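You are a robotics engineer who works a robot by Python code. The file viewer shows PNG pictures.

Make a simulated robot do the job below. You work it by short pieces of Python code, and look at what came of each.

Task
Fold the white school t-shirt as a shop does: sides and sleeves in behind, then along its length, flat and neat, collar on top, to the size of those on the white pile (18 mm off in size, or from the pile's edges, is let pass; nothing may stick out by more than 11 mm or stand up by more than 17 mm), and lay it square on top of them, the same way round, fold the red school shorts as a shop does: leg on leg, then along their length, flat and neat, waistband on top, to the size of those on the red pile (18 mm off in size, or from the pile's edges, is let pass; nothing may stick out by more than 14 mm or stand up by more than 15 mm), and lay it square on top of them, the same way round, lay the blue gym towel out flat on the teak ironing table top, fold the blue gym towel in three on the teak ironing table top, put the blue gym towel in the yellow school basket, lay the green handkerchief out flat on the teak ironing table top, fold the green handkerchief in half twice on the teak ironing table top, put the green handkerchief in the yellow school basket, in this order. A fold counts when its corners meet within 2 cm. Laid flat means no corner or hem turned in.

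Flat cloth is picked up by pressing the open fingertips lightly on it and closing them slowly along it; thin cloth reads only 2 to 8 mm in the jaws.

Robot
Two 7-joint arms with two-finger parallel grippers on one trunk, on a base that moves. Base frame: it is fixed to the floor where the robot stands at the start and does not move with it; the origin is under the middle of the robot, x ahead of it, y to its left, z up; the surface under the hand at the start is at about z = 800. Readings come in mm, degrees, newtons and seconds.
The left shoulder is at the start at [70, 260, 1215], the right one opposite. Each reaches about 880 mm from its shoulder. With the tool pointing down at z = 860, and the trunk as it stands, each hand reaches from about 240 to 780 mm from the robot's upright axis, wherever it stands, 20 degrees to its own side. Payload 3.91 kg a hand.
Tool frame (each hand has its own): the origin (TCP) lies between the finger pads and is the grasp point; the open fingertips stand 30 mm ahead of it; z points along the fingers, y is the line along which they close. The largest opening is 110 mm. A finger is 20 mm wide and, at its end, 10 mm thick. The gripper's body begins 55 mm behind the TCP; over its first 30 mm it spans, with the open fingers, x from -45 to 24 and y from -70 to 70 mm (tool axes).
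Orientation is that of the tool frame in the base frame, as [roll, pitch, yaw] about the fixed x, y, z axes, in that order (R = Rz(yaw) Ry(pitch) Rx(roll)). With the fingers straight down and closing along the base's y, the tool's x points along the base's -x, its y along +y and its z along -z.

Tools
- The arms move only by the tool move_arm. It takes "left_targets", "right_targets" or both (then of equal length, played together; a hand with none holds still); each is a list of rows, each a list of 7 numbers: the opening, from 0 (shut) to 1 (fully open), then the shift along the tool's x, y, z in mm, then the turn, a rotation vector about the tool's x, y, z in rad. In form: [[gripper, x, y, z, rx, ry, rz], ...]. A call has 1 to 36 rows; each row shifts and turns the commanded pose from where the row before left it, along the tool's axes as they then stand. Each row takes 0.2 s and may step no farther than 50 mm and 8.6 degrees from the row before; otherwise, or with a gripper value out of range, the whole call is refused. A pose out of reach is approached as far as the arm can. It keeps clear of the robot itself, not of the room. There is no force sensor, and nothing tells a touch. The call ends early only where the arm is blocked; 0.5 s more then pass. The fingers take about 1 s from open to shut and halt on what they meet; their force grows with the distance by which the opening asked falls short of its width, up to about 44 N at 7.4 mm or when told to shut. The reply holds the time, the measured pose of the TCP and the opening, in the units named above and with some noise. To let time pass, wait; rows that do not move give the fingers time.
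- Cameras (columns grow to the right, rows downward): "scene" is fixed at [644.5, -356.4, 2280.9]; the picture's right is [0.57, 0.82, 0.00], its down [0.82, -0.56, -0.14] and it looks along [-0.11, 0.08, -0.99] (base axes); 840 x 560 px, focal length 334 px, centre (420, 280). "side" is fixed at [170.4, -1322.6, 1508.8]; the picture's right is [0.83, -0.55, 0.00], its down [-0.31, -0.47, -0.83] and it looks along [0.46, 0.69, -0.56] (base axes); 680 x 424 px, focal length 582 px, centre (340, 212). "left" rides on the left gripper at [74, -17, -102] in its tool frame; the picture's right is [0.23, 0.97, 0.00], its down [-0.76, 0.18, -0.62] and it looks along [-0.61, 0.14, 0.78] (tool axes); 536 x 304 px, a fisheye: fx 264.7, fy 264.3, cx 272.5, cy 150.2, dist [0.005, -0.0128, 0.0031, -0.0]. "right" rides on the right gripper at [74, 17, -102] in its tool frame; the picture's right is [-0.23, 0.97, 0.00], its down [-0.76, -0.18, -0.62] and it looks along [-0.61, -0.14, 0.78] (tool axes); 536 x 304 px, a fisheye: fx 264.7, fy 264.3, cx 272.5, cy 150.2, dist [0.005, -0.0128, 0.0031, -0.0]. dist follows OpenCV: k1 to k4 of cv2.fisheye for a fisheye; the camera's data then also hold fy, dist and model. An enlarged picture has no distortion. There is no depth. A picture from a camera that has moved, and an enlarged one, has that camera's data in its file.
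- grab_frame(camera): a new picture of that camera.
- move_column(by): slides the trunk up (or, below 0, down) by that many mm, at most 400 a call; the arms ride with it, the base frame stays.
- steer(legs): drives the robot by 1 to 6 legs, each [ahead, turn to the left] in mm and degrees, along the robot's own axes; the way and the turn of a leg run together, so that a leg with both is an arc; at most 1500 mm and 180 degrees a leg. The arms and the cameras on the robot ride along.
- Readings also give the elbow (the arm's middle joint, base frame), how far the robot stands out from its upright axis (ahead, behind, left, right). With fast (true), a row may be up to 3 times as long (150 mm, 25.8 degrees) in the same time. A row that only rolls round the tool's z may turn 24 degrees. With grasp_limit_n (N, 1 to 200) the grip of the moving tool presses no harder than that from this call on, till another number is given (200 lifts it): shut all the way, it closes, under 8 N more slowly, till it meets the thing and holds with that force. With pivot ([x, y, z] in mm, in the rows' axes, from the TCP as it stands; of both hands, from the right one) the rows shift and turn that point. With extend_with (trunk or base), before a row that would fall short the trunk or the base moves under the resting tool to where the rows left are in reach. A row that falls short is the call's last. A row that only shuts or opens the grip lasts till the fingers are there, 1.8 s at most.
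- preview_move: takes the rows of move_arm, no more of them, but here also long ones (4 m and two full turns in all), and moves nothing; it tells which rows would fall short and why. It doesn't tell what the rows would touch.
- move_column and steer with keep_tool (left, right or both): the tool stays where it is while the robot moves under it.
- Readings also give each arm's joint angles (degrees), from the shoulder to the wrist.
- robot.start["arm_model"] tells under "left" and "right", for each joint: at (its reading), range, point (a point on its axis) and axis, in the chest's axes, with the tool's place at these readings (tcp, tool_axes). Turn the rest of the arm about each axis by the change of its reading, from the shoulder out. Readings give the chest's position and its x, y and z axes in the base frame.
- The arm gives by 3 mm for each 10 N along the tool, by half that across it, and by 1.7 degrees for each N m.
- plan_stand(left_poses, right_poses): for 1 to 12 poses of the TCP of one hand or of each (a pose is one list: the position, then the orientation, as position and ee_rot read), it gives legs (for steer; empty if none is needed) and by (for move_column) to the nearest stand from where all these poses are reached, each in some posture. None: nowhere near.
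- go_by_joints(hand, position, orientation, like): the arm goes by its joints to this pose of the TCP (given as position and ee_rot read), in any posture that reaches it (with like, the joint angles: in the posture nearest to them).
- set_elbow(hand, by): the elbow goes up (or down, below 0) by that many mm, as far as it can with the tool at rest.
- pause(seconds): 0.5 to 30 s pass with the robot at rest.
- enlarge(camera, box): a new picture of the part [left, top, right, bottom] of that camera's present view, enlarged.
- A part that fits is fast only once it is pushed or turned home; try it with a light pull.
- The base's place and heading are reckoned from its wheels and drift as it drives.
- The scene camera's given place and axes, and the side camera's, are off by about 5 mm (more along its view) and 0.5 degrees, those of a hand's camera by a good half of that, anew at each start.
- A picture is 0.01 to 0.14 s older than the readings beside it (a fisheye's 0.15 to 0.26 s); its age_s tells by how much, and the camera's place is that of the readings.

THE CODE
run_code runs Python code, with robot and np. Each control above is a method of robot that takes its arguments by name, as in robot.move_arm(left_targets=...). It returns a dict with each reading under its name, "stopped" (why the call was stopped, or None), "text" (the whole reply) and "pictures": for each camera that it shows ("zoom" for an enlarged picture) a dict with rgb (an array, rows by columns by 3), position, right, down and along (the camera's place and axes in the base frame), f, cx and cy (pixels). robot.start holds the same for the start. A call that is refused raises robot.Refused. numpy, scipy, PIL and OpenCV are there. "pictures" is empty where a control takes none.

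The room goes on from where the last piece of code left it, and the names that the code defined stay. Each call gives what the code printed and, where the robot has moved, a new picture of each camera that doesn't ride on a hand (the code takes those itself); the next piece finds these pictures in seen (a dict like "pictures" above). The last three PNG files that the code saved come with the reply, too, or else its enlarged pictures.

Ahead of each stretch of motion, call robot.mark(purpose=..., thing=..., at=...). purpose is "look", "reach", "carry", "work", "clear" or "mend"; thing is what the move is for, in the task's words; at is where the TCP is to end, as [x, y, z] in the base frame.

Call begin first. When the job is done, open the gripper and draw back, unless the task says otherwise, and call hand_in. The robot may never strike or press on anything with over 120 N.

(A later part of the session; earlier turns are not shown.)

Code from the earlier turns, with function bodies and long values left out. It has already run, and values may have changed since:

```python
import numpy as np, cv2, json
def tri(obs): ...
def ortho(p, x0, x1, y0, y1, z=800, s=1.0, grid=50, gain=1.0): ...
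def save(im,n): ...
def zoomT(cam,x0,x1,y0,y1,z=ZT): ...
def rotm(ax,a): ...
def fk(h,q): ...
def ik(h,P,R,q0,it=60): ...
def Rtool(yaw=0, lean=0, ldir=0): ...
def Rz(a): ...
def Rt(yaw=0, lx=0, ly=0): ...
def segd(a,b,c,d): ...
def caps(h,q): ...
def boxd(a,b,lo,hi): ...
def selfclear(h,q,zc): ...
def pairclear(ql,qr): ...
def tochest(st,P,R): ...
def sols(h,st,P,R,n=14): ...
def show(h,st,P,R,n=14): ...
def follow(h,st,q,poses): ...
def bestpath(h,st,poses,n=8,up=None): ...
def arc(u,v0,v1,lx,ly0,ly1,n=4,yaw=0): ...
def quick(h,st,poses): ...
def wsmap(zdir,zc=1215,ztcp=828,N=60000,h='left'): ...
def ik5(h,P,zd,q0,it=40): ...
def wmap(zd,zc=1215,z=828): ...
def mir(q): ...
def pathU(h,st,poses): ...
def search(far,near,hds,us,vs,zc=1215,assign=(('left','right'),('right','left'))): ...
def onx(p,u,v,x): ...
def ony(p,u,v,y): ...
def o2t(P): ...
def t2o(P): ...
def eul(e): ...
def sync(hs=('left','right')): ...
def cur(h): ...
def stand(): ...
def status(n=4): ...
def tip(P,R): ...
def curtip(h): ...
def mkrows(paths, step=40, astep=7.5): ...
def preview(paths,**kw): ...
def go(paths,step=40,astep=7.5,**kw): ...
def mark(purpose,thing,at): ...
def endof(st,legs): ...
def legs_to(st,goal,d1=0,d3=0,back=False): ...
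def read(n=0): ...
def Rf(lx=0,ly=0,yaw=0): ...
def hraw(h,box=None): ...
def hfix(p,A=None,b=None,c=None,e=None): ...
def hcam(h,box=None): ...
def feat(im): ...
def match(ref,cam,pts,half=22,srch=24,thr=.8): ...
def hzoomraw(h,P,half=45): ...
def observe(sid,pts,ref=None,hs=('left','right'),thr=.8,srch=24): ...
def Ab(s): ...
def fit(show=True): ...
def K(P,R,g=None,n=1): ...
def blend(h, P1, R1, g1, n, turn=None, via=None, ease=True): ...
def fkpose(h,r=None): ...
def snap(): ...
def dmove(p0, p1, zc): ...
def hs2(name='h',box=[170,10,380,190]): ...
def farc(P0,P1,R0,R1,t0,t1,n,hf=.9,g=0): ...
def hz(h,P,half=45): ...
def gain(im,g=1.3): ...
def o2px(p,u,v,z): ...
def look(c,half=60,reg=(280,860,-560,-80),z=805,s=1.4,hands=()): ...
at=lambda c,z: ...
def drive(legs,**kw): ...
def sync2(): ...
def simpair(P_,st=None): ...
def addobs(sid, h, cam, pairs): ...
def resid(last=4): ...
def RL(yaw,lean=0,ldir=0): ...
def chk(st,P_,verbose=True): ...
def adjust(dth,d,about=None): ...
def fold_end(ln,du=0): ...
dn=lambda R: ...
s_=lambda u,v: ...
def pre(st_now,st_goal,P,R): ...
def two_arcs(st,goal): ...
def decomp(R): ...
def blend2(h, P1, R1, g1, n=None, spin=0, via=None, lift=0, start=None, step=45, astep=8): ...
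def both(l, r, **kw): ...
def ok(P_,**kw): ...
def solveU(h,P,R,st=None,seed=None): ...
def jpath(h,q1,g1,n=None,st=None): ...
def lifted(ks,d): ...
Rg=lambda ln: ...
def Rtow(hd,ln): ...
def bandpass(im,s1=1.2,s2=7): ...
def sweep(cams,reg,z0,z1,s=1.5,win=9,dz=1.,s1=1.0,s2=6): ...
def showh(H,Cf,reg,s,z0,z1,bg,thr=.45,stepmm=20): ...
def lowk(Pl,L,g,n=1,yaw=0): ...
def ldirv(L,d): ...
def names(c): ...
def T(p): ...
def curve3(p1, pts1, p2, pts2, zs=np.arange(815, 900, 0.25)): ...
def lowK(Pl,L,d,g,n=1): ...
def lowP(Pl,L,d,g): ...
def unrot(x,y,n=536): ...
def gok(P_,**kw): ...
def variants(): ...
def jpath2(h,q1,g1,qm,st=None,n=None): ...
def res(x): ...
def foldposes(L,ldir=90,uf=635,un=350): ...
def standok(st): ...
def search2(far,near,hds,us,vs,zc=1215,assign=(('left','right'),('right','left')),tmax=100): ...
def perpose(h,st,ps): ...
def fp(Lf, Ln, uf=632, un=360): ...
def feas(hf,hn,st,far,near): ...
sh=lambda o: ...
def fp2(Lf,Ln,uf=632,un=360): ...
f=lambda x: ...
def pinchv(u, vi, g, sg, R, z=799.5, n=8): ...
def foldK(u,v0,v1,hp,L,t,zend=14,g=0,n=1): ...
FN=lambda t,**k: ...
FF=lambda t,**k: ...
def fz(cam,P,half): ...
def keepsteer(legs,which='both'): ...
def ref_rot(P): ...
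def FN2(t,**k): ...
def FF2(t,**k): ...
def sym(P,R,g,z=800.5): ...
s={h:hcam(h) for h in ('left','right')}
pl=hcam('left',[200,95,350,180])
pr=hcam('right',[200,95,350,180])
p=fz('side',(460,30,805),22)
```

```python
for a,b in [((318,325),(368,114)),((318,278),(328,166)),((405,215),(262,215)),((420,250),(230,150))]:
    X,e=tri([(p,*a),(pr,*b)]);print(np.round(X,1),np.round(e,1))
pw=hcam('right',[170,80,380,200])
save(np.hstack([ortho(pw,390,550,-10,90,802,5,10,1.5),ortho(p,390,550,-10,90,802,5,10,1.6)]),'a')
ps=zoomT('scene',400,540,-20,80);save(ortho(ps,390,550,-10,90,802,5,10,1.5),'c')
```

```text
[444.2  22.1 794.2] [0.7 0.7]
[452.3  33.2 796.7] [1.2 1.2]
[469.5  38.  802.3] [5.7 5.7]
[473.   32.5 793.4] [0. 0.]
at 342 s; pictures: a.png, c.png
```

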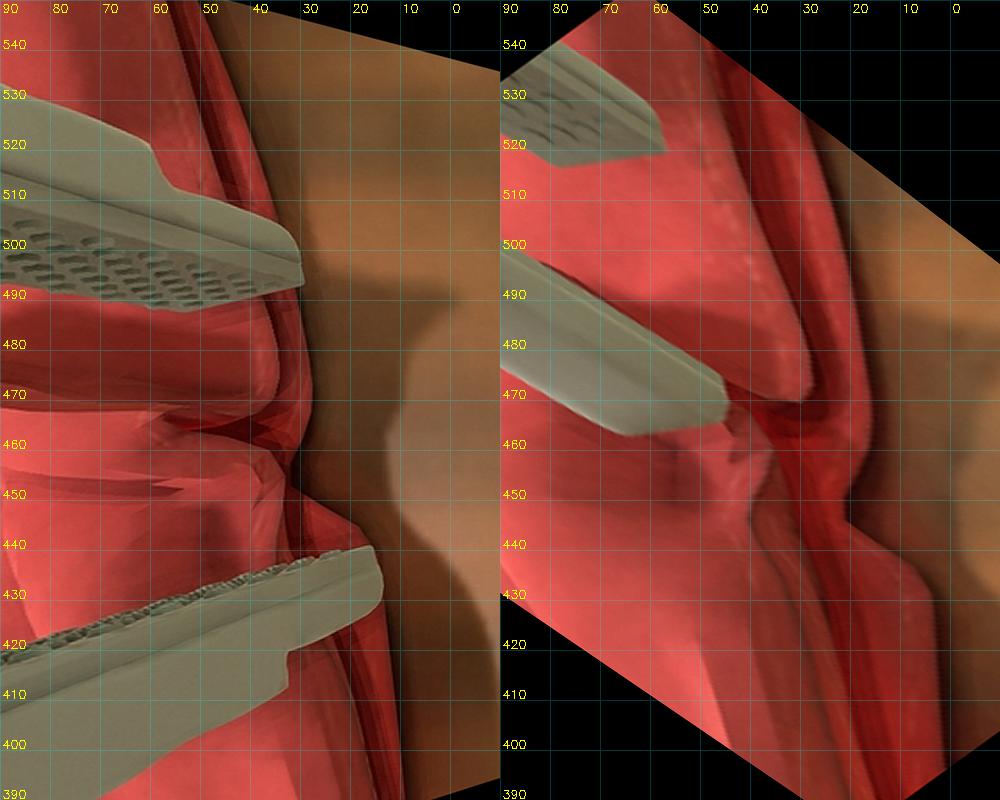

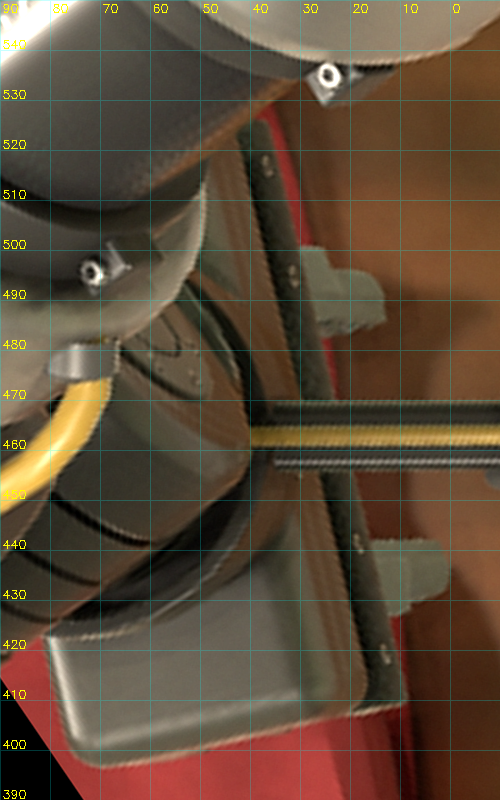

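```python
Rr=RL(-75,3,-75)
nin=np.array([-np.sin(np.radians(15)),np.cos(np.radians(15))]);ej=np.array([np.cos(np.radians(15)),np.sin(np.radians(15))])
e0=np.array([449,21.])
c0=e0-9*nin;c1=e0+5*nin
mark('reach','red school shorts',(*c1,830))
gok({'right':[K((*(c0+[3,0]),820),Rr,42),K((*c0,809),Rr,42),K((*(c0+4*nin),807.3),Rr,42),K((*(c0+9*nin),807),Rr,42),K((*c1,806.5),Rr,42),K((*c1,803),Rr,42),K((*c1,800.3),Rr,42)]})
status()
pr=hcam('right',[190,95,360,190]);p=fz('side',(455,30,805),26);save(gain(pr['rgb'],1.4),'a');save(gain(p['rgb'],1.5),'b')
```

```text
left tcp [467.8 193.5 837.9] err [-2.7 -0.1 -0.1] rerr 0.3 gap 3.2 q [  89   16 -113   99  -65   -3   56] elb [ 337.  380. 1197.]
right tcp [446.4  27.5 833.3] err [-0.9  0.2  3. ] rerr 0.6 gap 41.6 q [  89   -2 -115  106  -69   -7  116] elb [ 573. -126. 1196.]
t 344.6 stand [  75.1 -111.    24.5 1216.6]
at 345 s; pictures: scene, side, a.png, b.png
```

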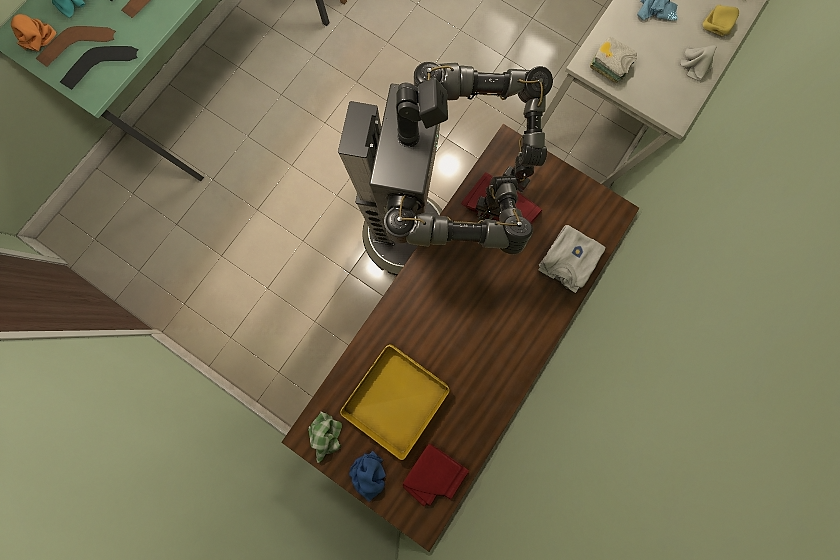

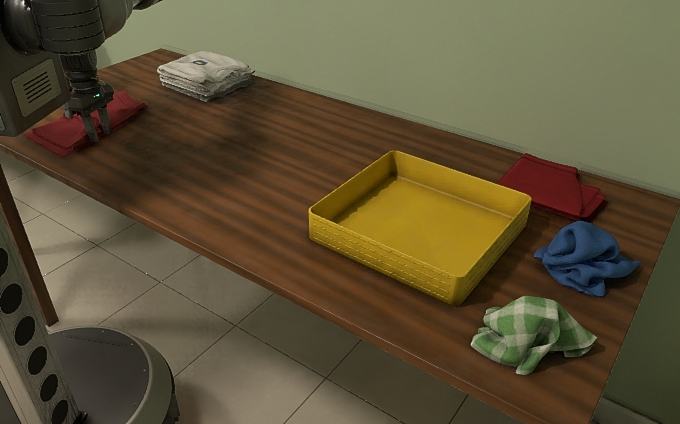

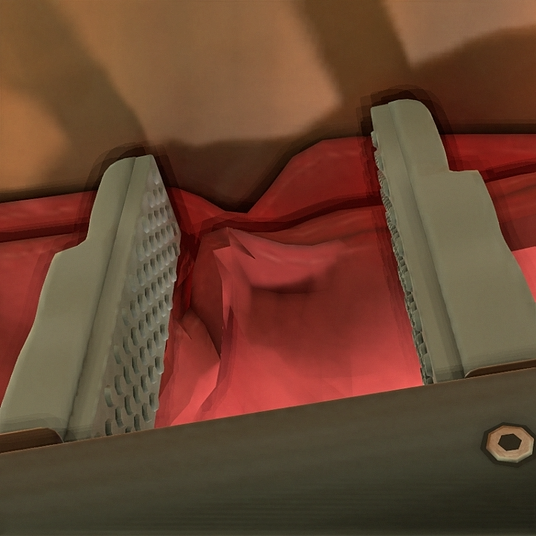

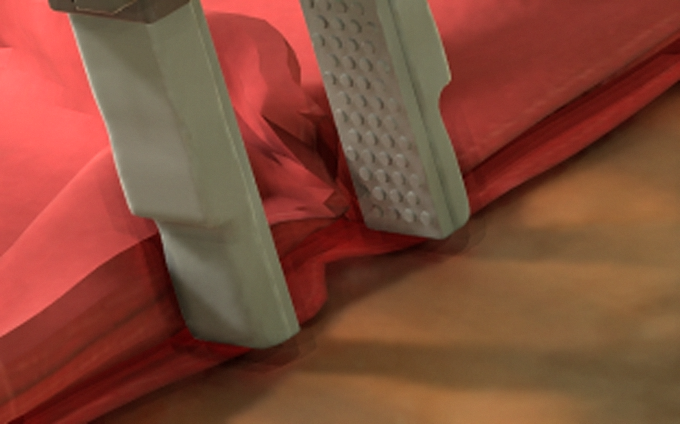

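```python
status()
c2=c1+ej*10
gok({'right':[K((*c1,799.8),Rr,42),K((*(c2+2*nin),799.8),Rr,6,9),K((*(c2+2*nin),801),Rr,0,2)]})
status()
pr=hcam('right',[190,95,360,190]);p=fz('side',(455,30,805),26);save(gain(pr['rgb'],1.4),'a');save(gain(p['rgb'],1.5),'b')
```

```text
left tcp [467.8 193.5 837.9] err [-2.7 -0.1 -0.1] rerr 0.3 gap 3.2 q [  89   16 -113   99  -65   -3   56] elb [ 337.  380. 1197.]
right tcp [446.4  27.5 833.3] err [-0.9  0.2  3. ] rerr 0.6 gap 41.6 q [  89   -2 -115  106  -69   -7  116] elb [ 573. -126. 1196.]
t 344.6 stand [  75.1 -111.    24.5 1216.6]
left tcp [468.  193.6 837.9] err [-2.5  0.  -0.1] rerr 0.3 gap 3.2 q [  89   16 -113   99  -65   -2   56] elb [ 338.  378. 1196.]
right tcp [456.   31.8 832.8] err [-0.5 -0.   1.8] rerr 0.4 gap 1.5 q [  89   -2 -115  104  -68   -5  114] elb [ 576. -128. 1196.]
t 347.5 stand [  75.4 -111.    24.5 1216.6]
at 348 s; pictures: scene, side, a.png, b.png
```

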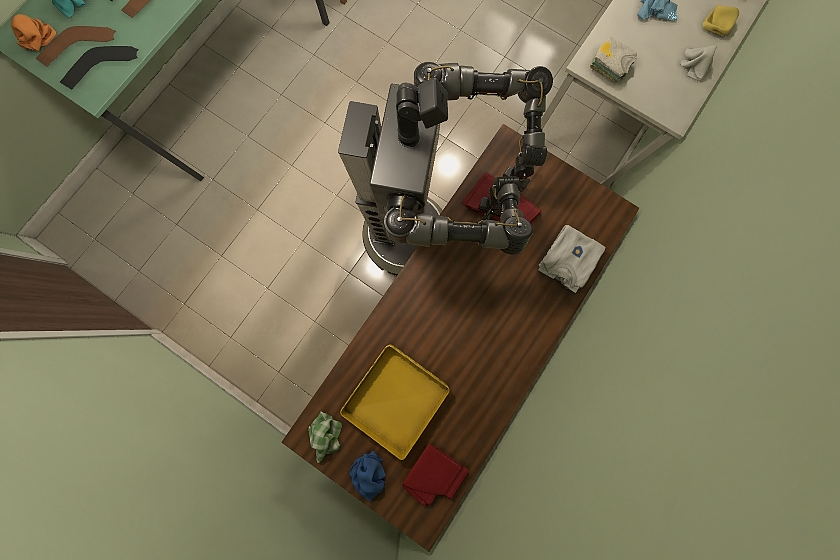

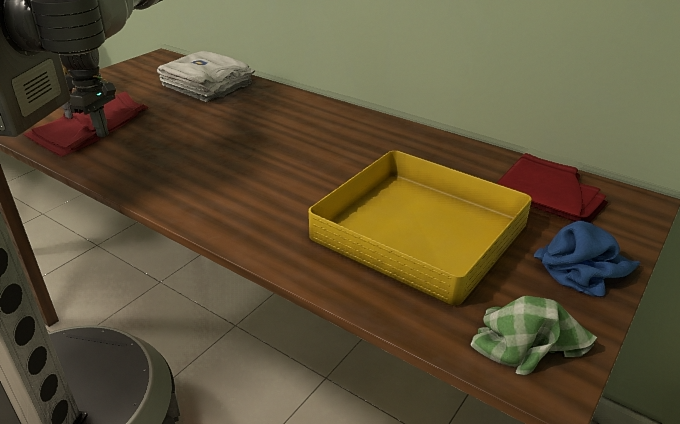

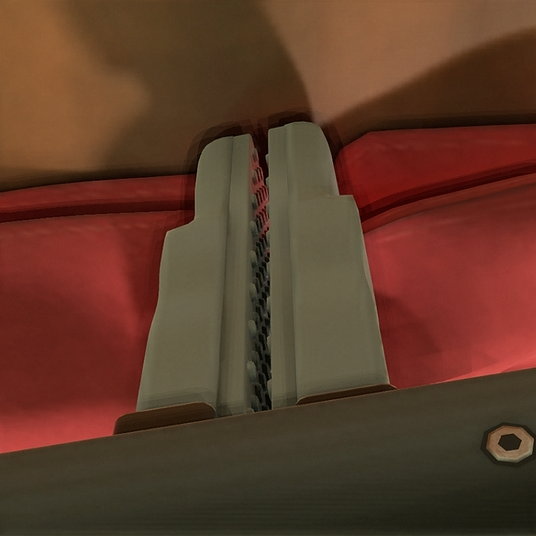

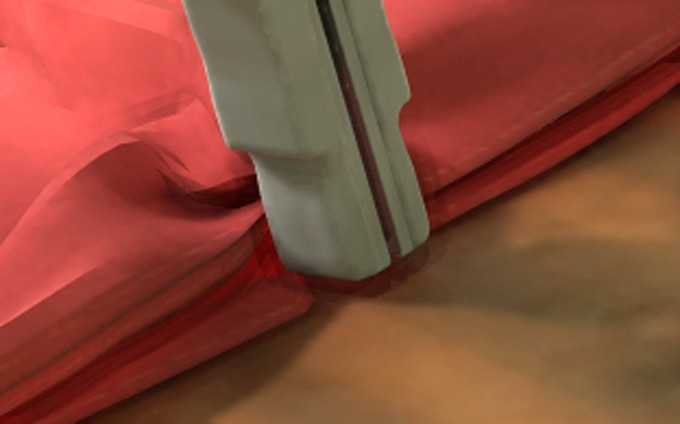

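```python
cl=curtip('left');cr=curtip('right');print(cl,cr)
Rl=cur('left')[1]
mark('carry','red school shorts',(462,28,870))
gok({'left':[K((469,193,815),Rl,0),K((467,194,828),Rl,0),K((465,195,842),Rl,0)],'right':[K((457,29,812),Rr,0),K((458,26,827),RL(-78,2,-78),0),K((459,22,842),RL(-82,0,0),0)]})
status()
pr=hcam('right',[170,85,380,200]);p=fz('side',(470,60,815),42);save(gain(pr['rgb'],1.4),'a');save(gain(p['rgb'],1.5),'b')
```

```text
[470.5 192.  808. ] [456.85  30.35 801.  ]
left tcp [464.4 196.2 872.6] err [-0.6 -0.4  0.6] rerr 0.3 gap 3.2 q [  92   17 -111  103  -67   -1   58] elb [ 333.  385. 1223.]
right tcp [458.7  24.  873.1] err [-0.3  2.   1.1] rerr 0.1 gap 1.5 q [  93    3 -112  111  -69   -5  123] elb [ 587. -154. 1227.]
t 348.6 stand [  75.7 -111.5   24.5 1218.9]
at 349 s; pictures: scene, side, a.png, b.png
```

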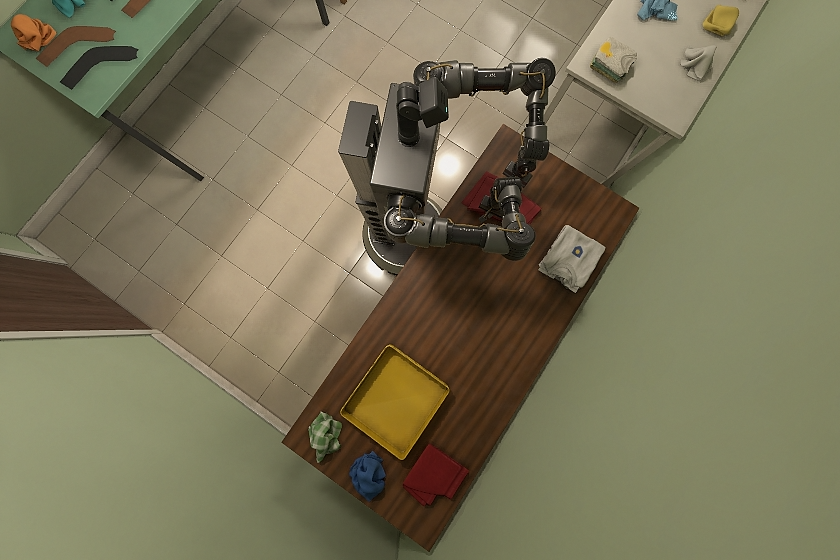

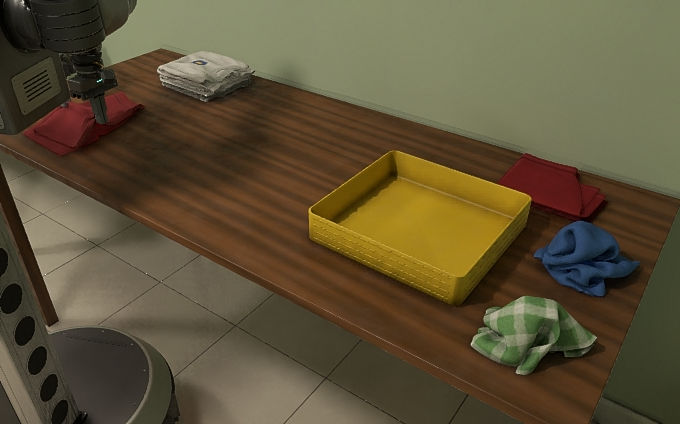

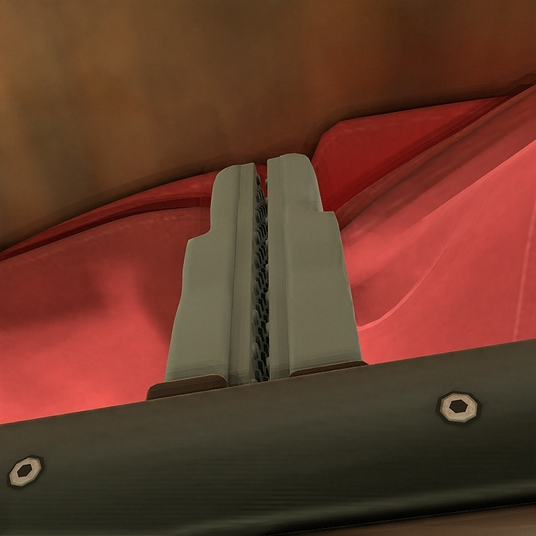

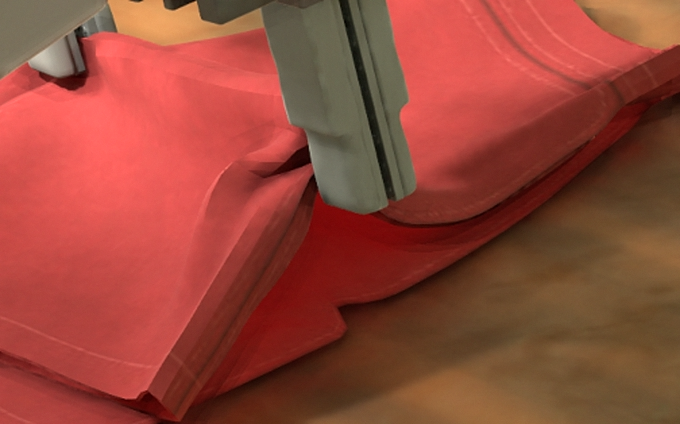

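```python
pw=hcam('right');pw2=hcam('right',[140,60,410,215]);pl=hcam('left',[140,60,410,215])
save(np.hstack([ortho(pw2,320,660,-30,120,802,3,20,1.5),ortho(fz('side',(480,40,805),55),320,660,-30,120,802,3,20,1.6)]),'a')
save(gain(pl['rgb'],1.4),'b')
ps=zoomT('scene',290,700,-40,280);save(ortho(ps,290,700,-40,280,805,2.4,50,1.4),'c')
```

```text
at 349 s; pictures: a.png, b.png, c.png
```

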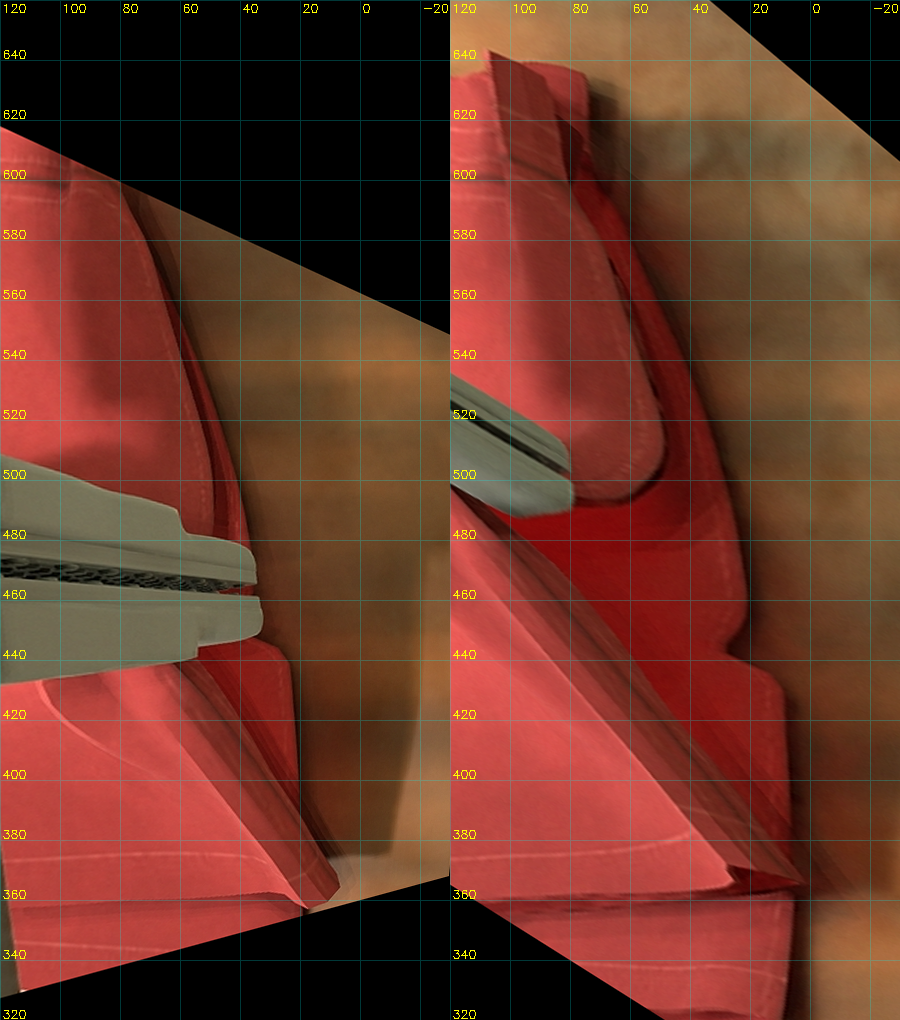

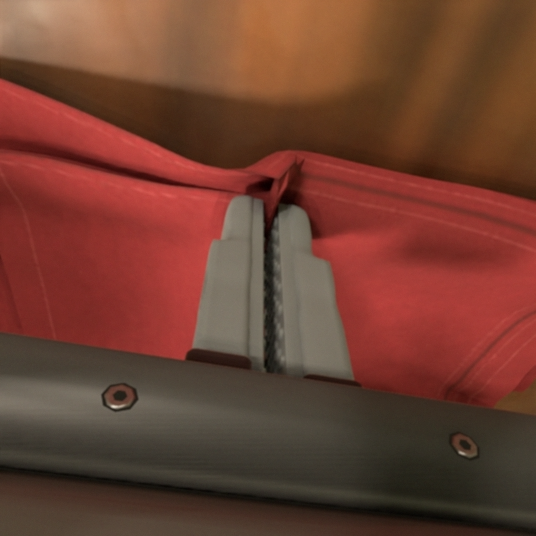

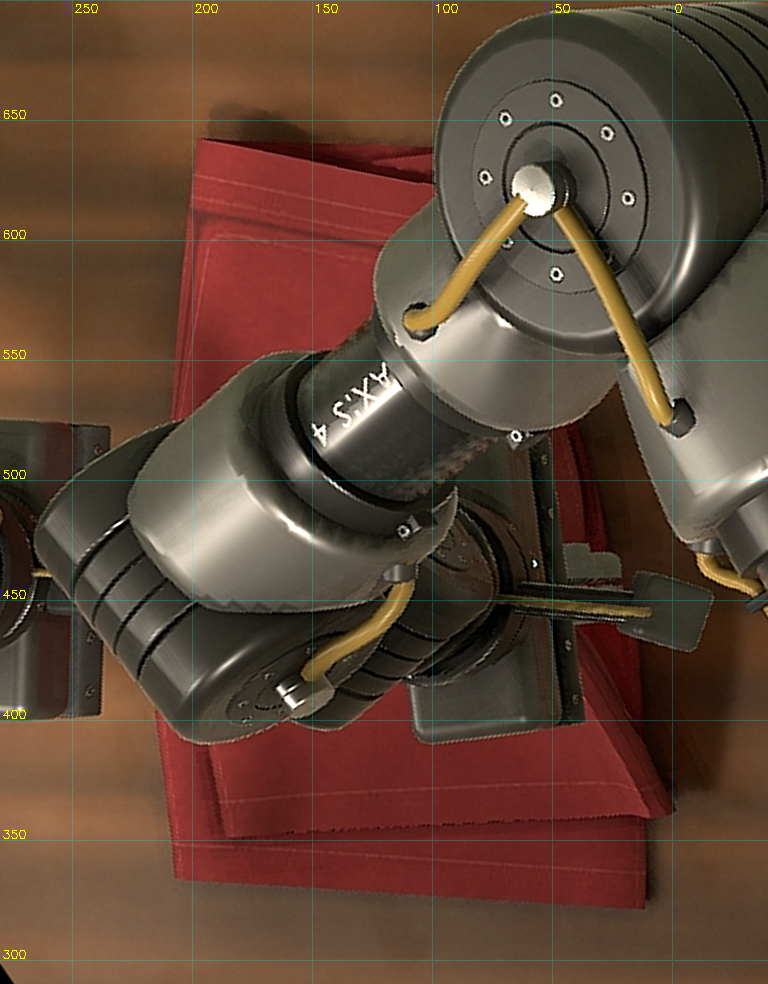

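```python
Rr=RL(-76,15,104)
mark('mend','red school shorts',(453,47,850))
gok({'right':[K((458,32,843),RL(-80,5,104),0),K((456,43,840),RL(-78,10,104),0),K((455,52,834),Rr,0),K((455,52,834),Rr,20,2),K((454,47,832),Rr,44,2)]})
status()
pw2=hcam('right',[160,70,390,205]);p=fz('side',(470,50,810),36)
save(ortho(pw2,380,540,0,110,802,5,10,1.5),'a');save(gain(p['rgb'],1.5),'b')
```

```text
left tcp [464.  196.4 872.1] err [-1.  -0.1  0.1] rerr 0.3 gap 3.2 q [  92   17 -111  103  -67   -1   58] elb [ 333.  385. 1223.]
right tcp [455.7  39.7 861.8] err [-0.1  0.3  0.8] rerr 0.3 gap 44.4 q [  88   11 -110  115  -58  -16  110] elb [ 608. -203. 1196.]
t 355.7 stand [  75.6 -111.5   24.5 1218.9]
at 356 s; pictures: scene, side, a.png, b.png
```

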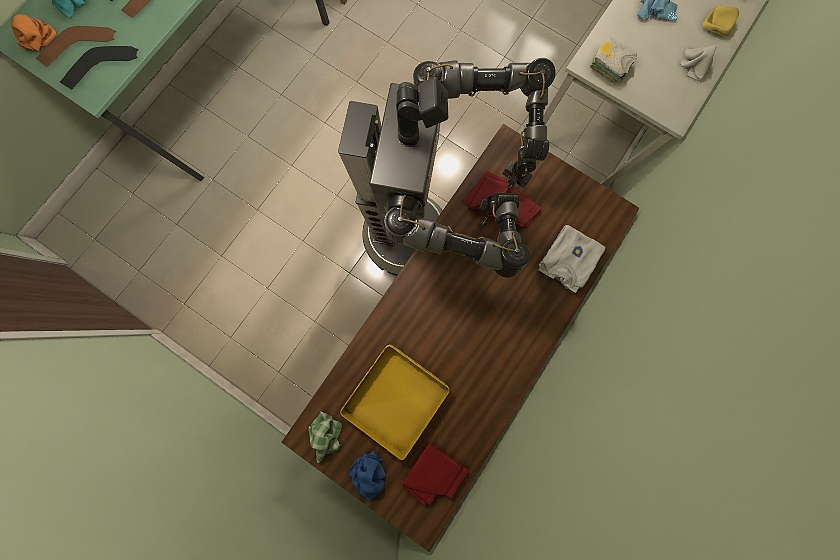

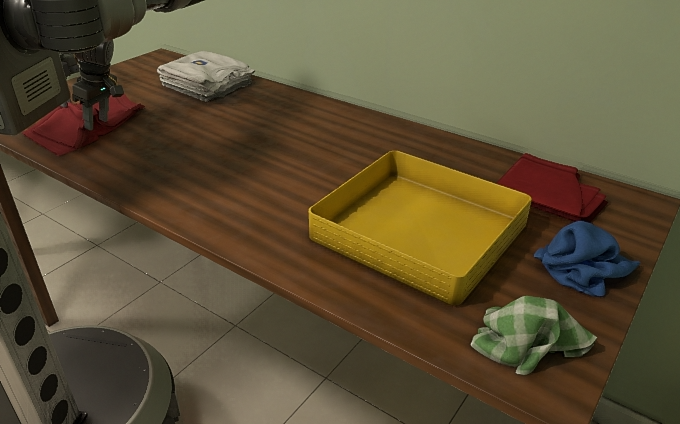

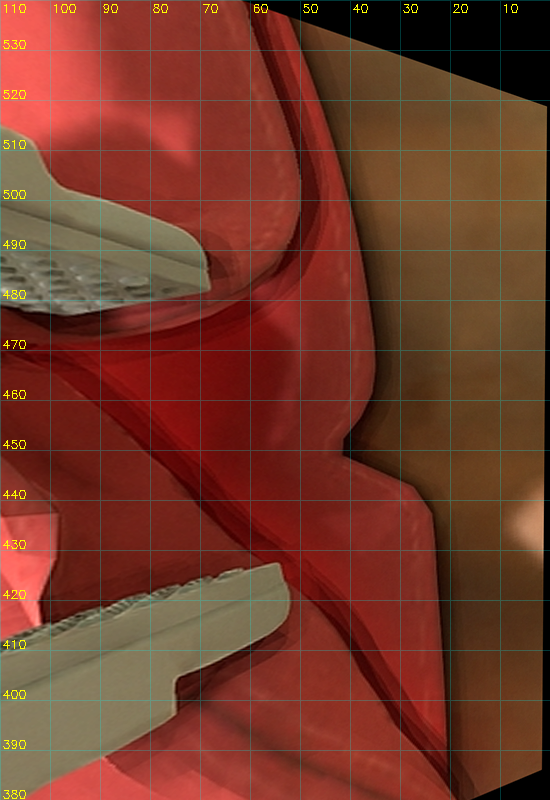

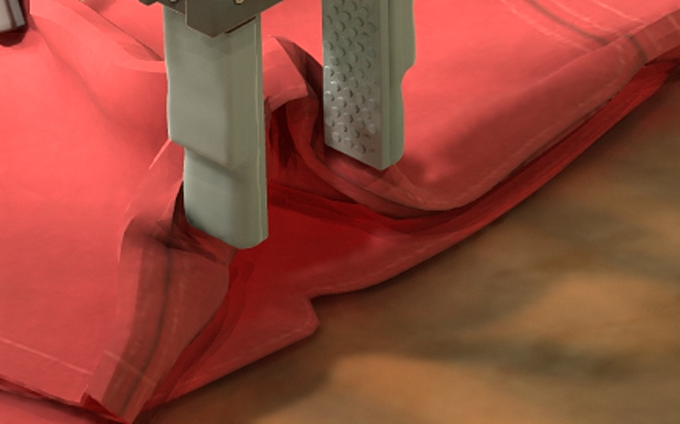

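```python
c1=np.array([451,53.])
mark('reach','red school shorts',(*c1,831))
gok({'right':[K((457,33,826),Rr,38),K((456,30,813),Rr,36),K((454,38,809.5),Rr,36),K((452,47,809),Rr,36),K((*c1,808),Rr,36),K((*c1,804.5),Rr,36),K((*c1,802),Rr,36),K((*c1,802),Rr,36)]})
status()
pw2=hcam('right',[190,95,360,190]);p=fz('side',(460,50,810),30)
save(gain(pw2['rgb'],1.5),'a');save(gain(p['rgb'],1.5),'b')
```

```text
left tcp [464.5 196.6 872.3] err [-0.5 -0.   0.3] rerr 0.3 gap 3.2 q [  92   17 -111  103  -67   -1   58] elb [ 333.  385. 1223.]
right tcp [452.3  45.8 832.6] err [-0.5  0.3  1.6] rerr 0.3 gap 36.4 q [  85   10 -112  111  -56  -18  107] elb [ 605. -193. 1171.]
t 357.6 stand [  75.6 -112.9   24.5 1217.7]
at 358 s; pictures: scene, side, a.png, b.png
```

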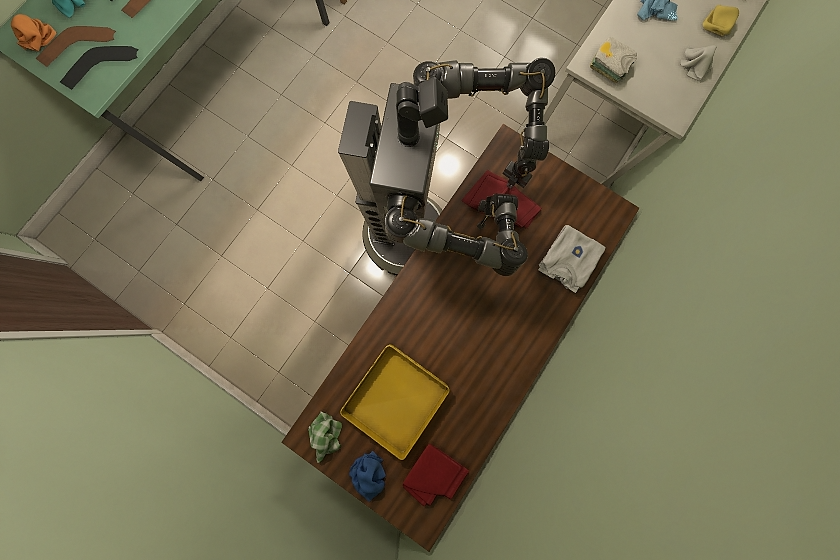

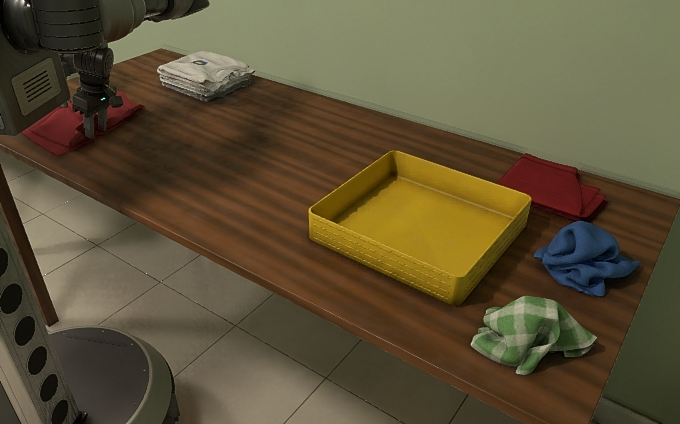

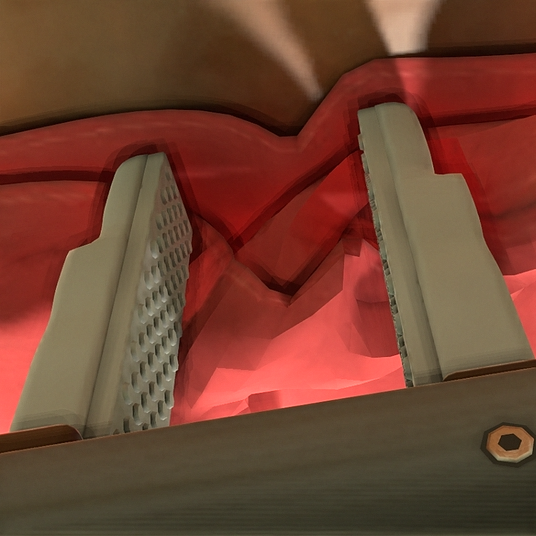

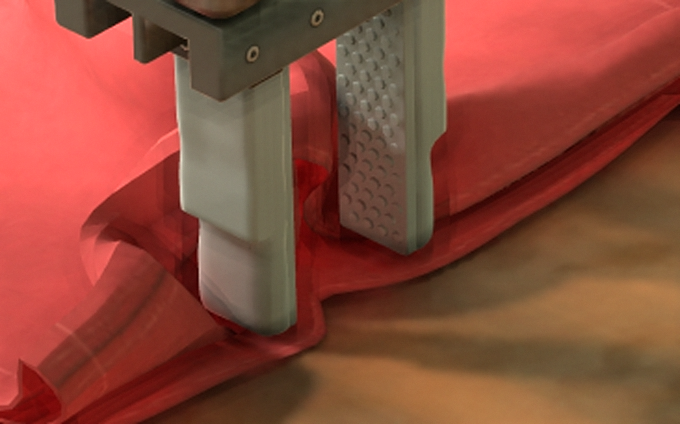

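```python
gok({'right':[K((*c1,801.5),Rr,36),K((*c1,801.5),Rr,18,5)]})
status()
pw2=hcam('right',[190,95,360,190]);p=fz('side',(460,50,810),30)
save(gain(pw2['rgb'],1.5),'a');save(gain(p['rgb'],1.5),'b')
```

```text
left tcp [464.3 196.5 872.2] err [-0.7 -0.   0.2] rerr 0.3 gap 3.2 q [  92   17 -111  103  -67   -1   58] elb [ 330.  386. 1224.]
right tcp [452.5  45.4 832.6] err [-0.3 -0.1  2.1] rerr 0.2 gap 17.4 q [  85   10 -112  111  -56  -18  107] elb [ 602. -197. 1171.]
t 359.3 stand [  75.3 -112.8   24.5 1217.6]
at 359 s; pictures: scene, side, a.png, b.png
```

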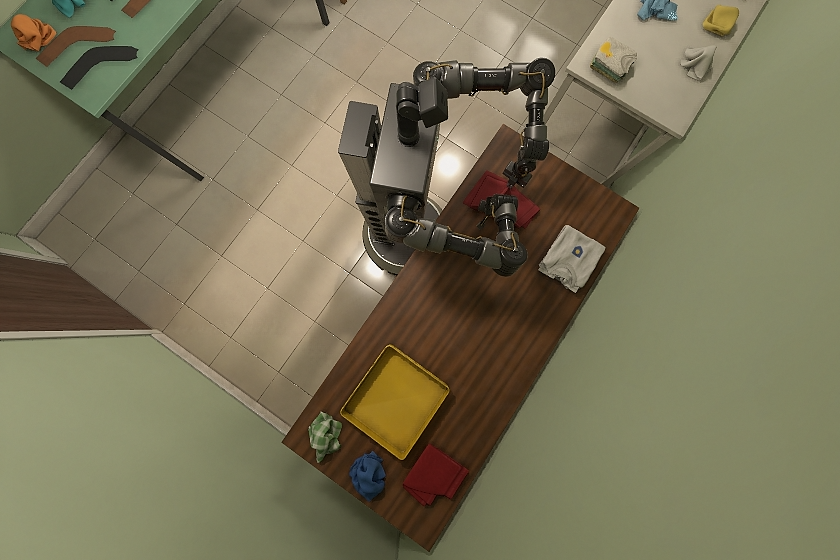

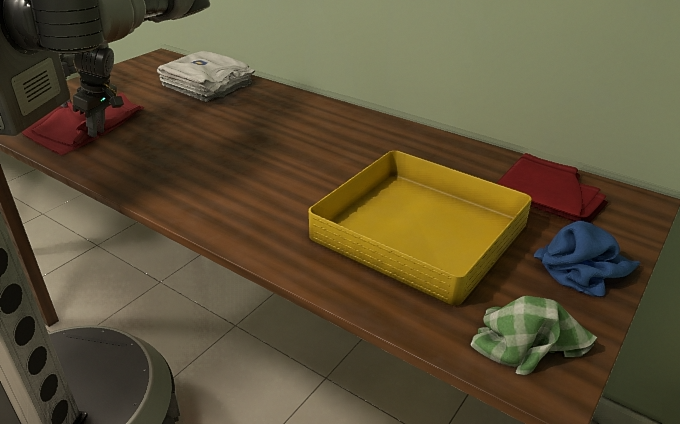

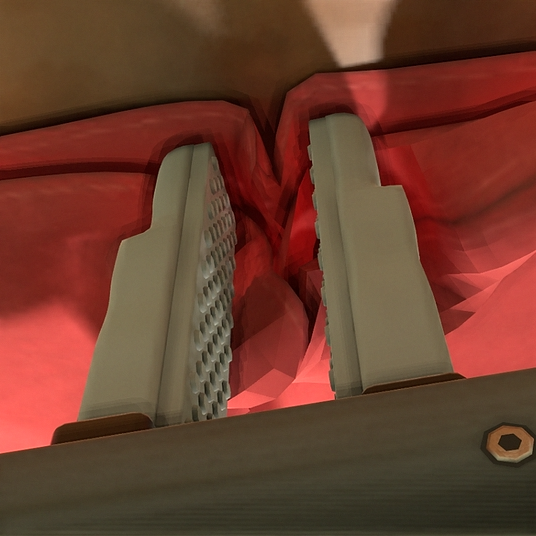

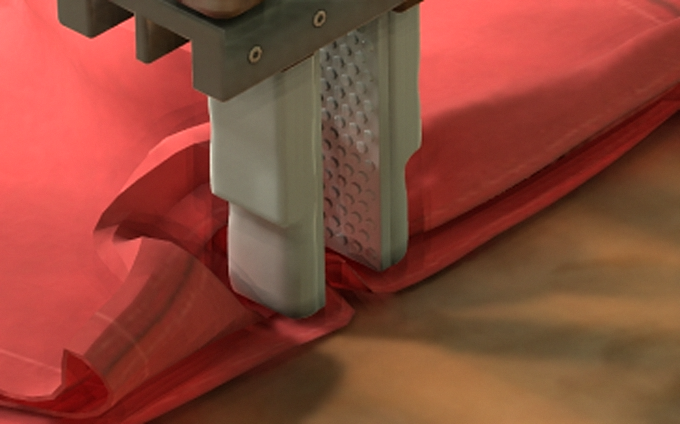

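```python
gok({'right':[K((*c1,801.5),Rr,4,4),K((*c1,802.3),Rr,0,2)]})
status()
mark('carry','red school shorts',(458,35,870))
gok({'right':[K((452,51,812),Rr,0),K((454,45,826),Rr,0),K((456,36,842),RL(-80,15,100),0)]})
status()
pw2=hcam('right',[170,85,380,200]);p=fz('side',(470,60,815),42)
save(gain(pw2['rgb'],1.5),'a');save(gain(p['rgb'],1.5),'b')
```

```text
left tcp [464.4 196.6 872.2] err [-0.6  0.   0.2] rerr 0.3 gap 3.2 q [  92   17 -111  103  -67   -1   58] elb [ 330.  386. 1224.]
right tcp [451.9  45.5 833.3] err [-0.9  0.   2. ] rerr 0.2 gap 4.3 q [  85   10 -112  112  -56  -18  107] elb [ 602. -197. 1172.]
t 361.7 stand [  75.5 -112.7   24.5 1217.6]
left tcp [464.8 196.4 872.2] err [-0.2 -0.2  0.2] rerr 0.3 gap 3.2 q [  92   18 -111  103  -67    0   58] elb [ 333.  386. 1222.]
right tcp [455.4  27.8 870.5] err [-2.  -0.6 -0.5] rerr 0.4 gap 4.3 q [  89   12 -109  118  -60  -17  115] elb [ 612. -207. 1200.]
t 362.7 stand [  75.8 -112.6   24.5 1217.6]
at 363 s; pictures: scene, side, a.png, b.png
```

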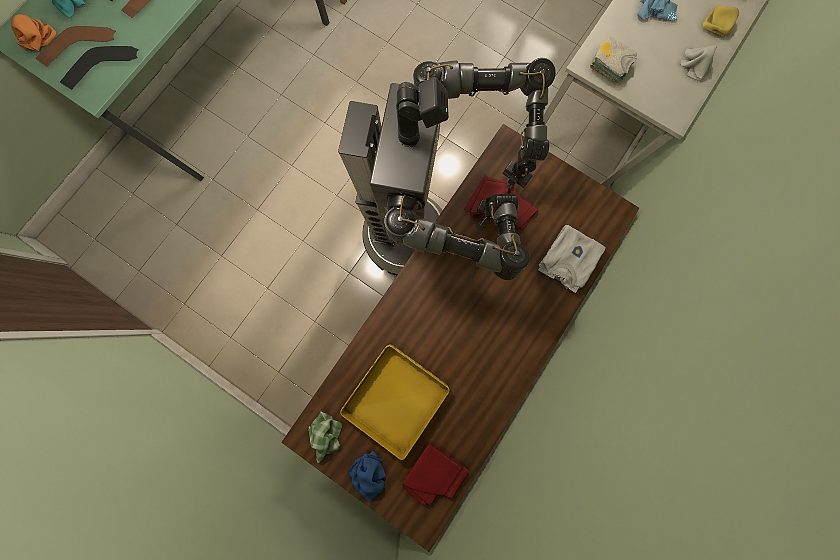

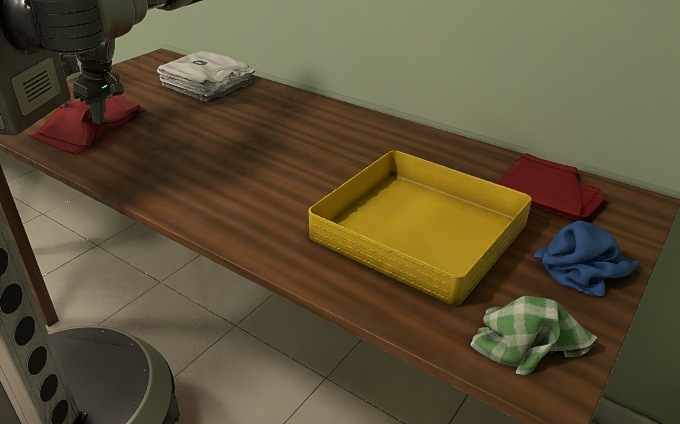

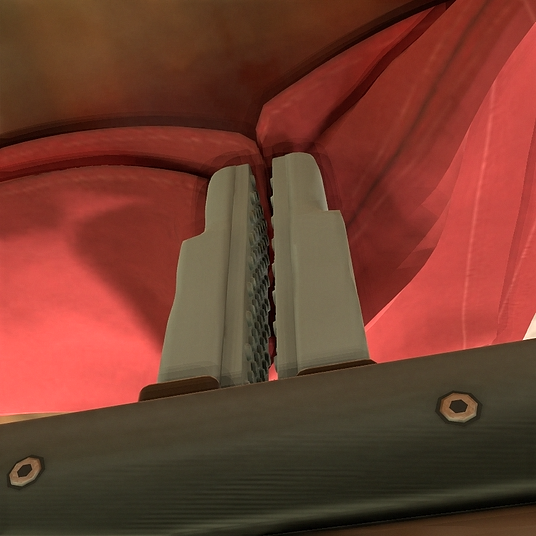

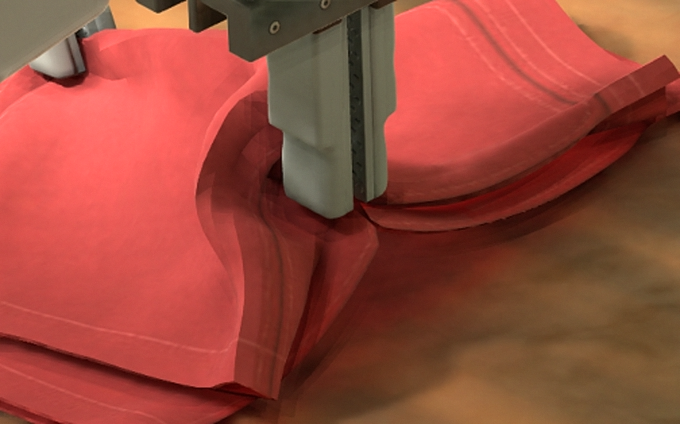

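```python
mark('carry','red school shorts',(462,115,1070))
P_=both(dict(P1=(462,195,1045),R1=RL(90,3,-90),g1=0,step=28),dict(P1=(458,35,1045),R1=RL(-88,10,92),g1=0,step=28))
gok(P_)
status()
p=fz('side',(460,115,950),80);save(gain(p['rgb'],1.4),'b')
s=hs2('a',[110,0,430,260])
```

```text
left tcp [ 462.   198.6 1075.3] err [-0.   2.1  0.3] rerr 0.3 gap 3.2 q [ 119   19 -108  109  -71   24   66] elb [ 287.  378. 1385.]
right tcp [ 456.9   32.  1076. ] err [-1.3  2.2  1.5] rerr 0.3 gap 4.2 q [115  12 -94 122 -70  14 136] elb [ 578. -217. 1373.]
t 365.3 stand [  75.3 -111.6   24.5 1214. ]
at 366 s; pictures: scene, side, b.png, a.png
```

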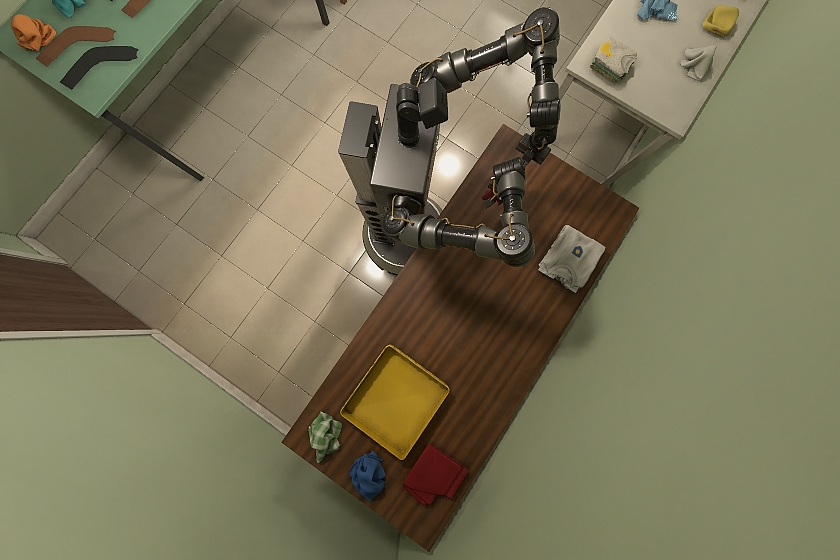

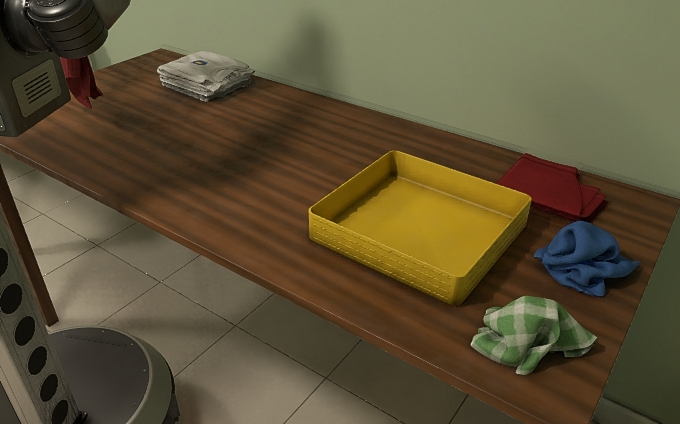

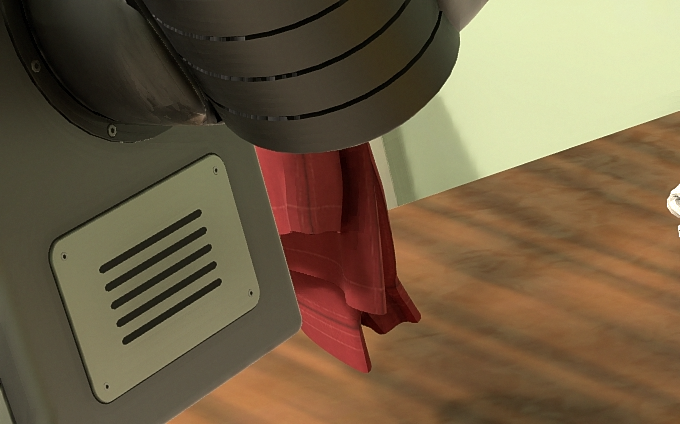

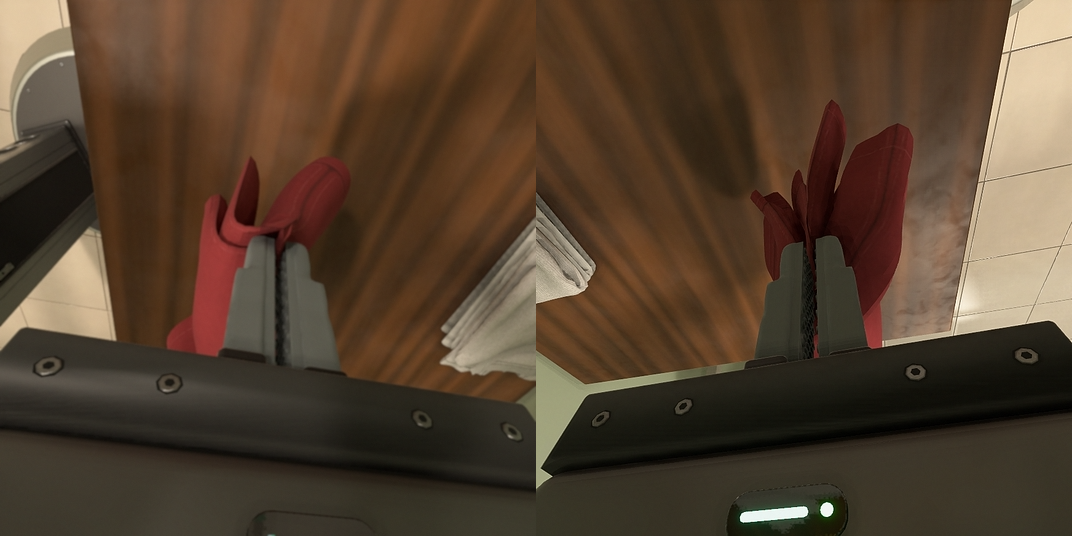

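```python
s=hs2('a',[190,30,370,190])
p=fz('scene',(460,115,1000),45);save(gain(p['rgb'],1.5),'c')
p=fz('side',(460,60,920),40);save(gain(p['rgb'],1.8),'b')
for nm,a,b in []: pass
```

```text
at 369 s; pictures: a.png, c.png, b.png
```

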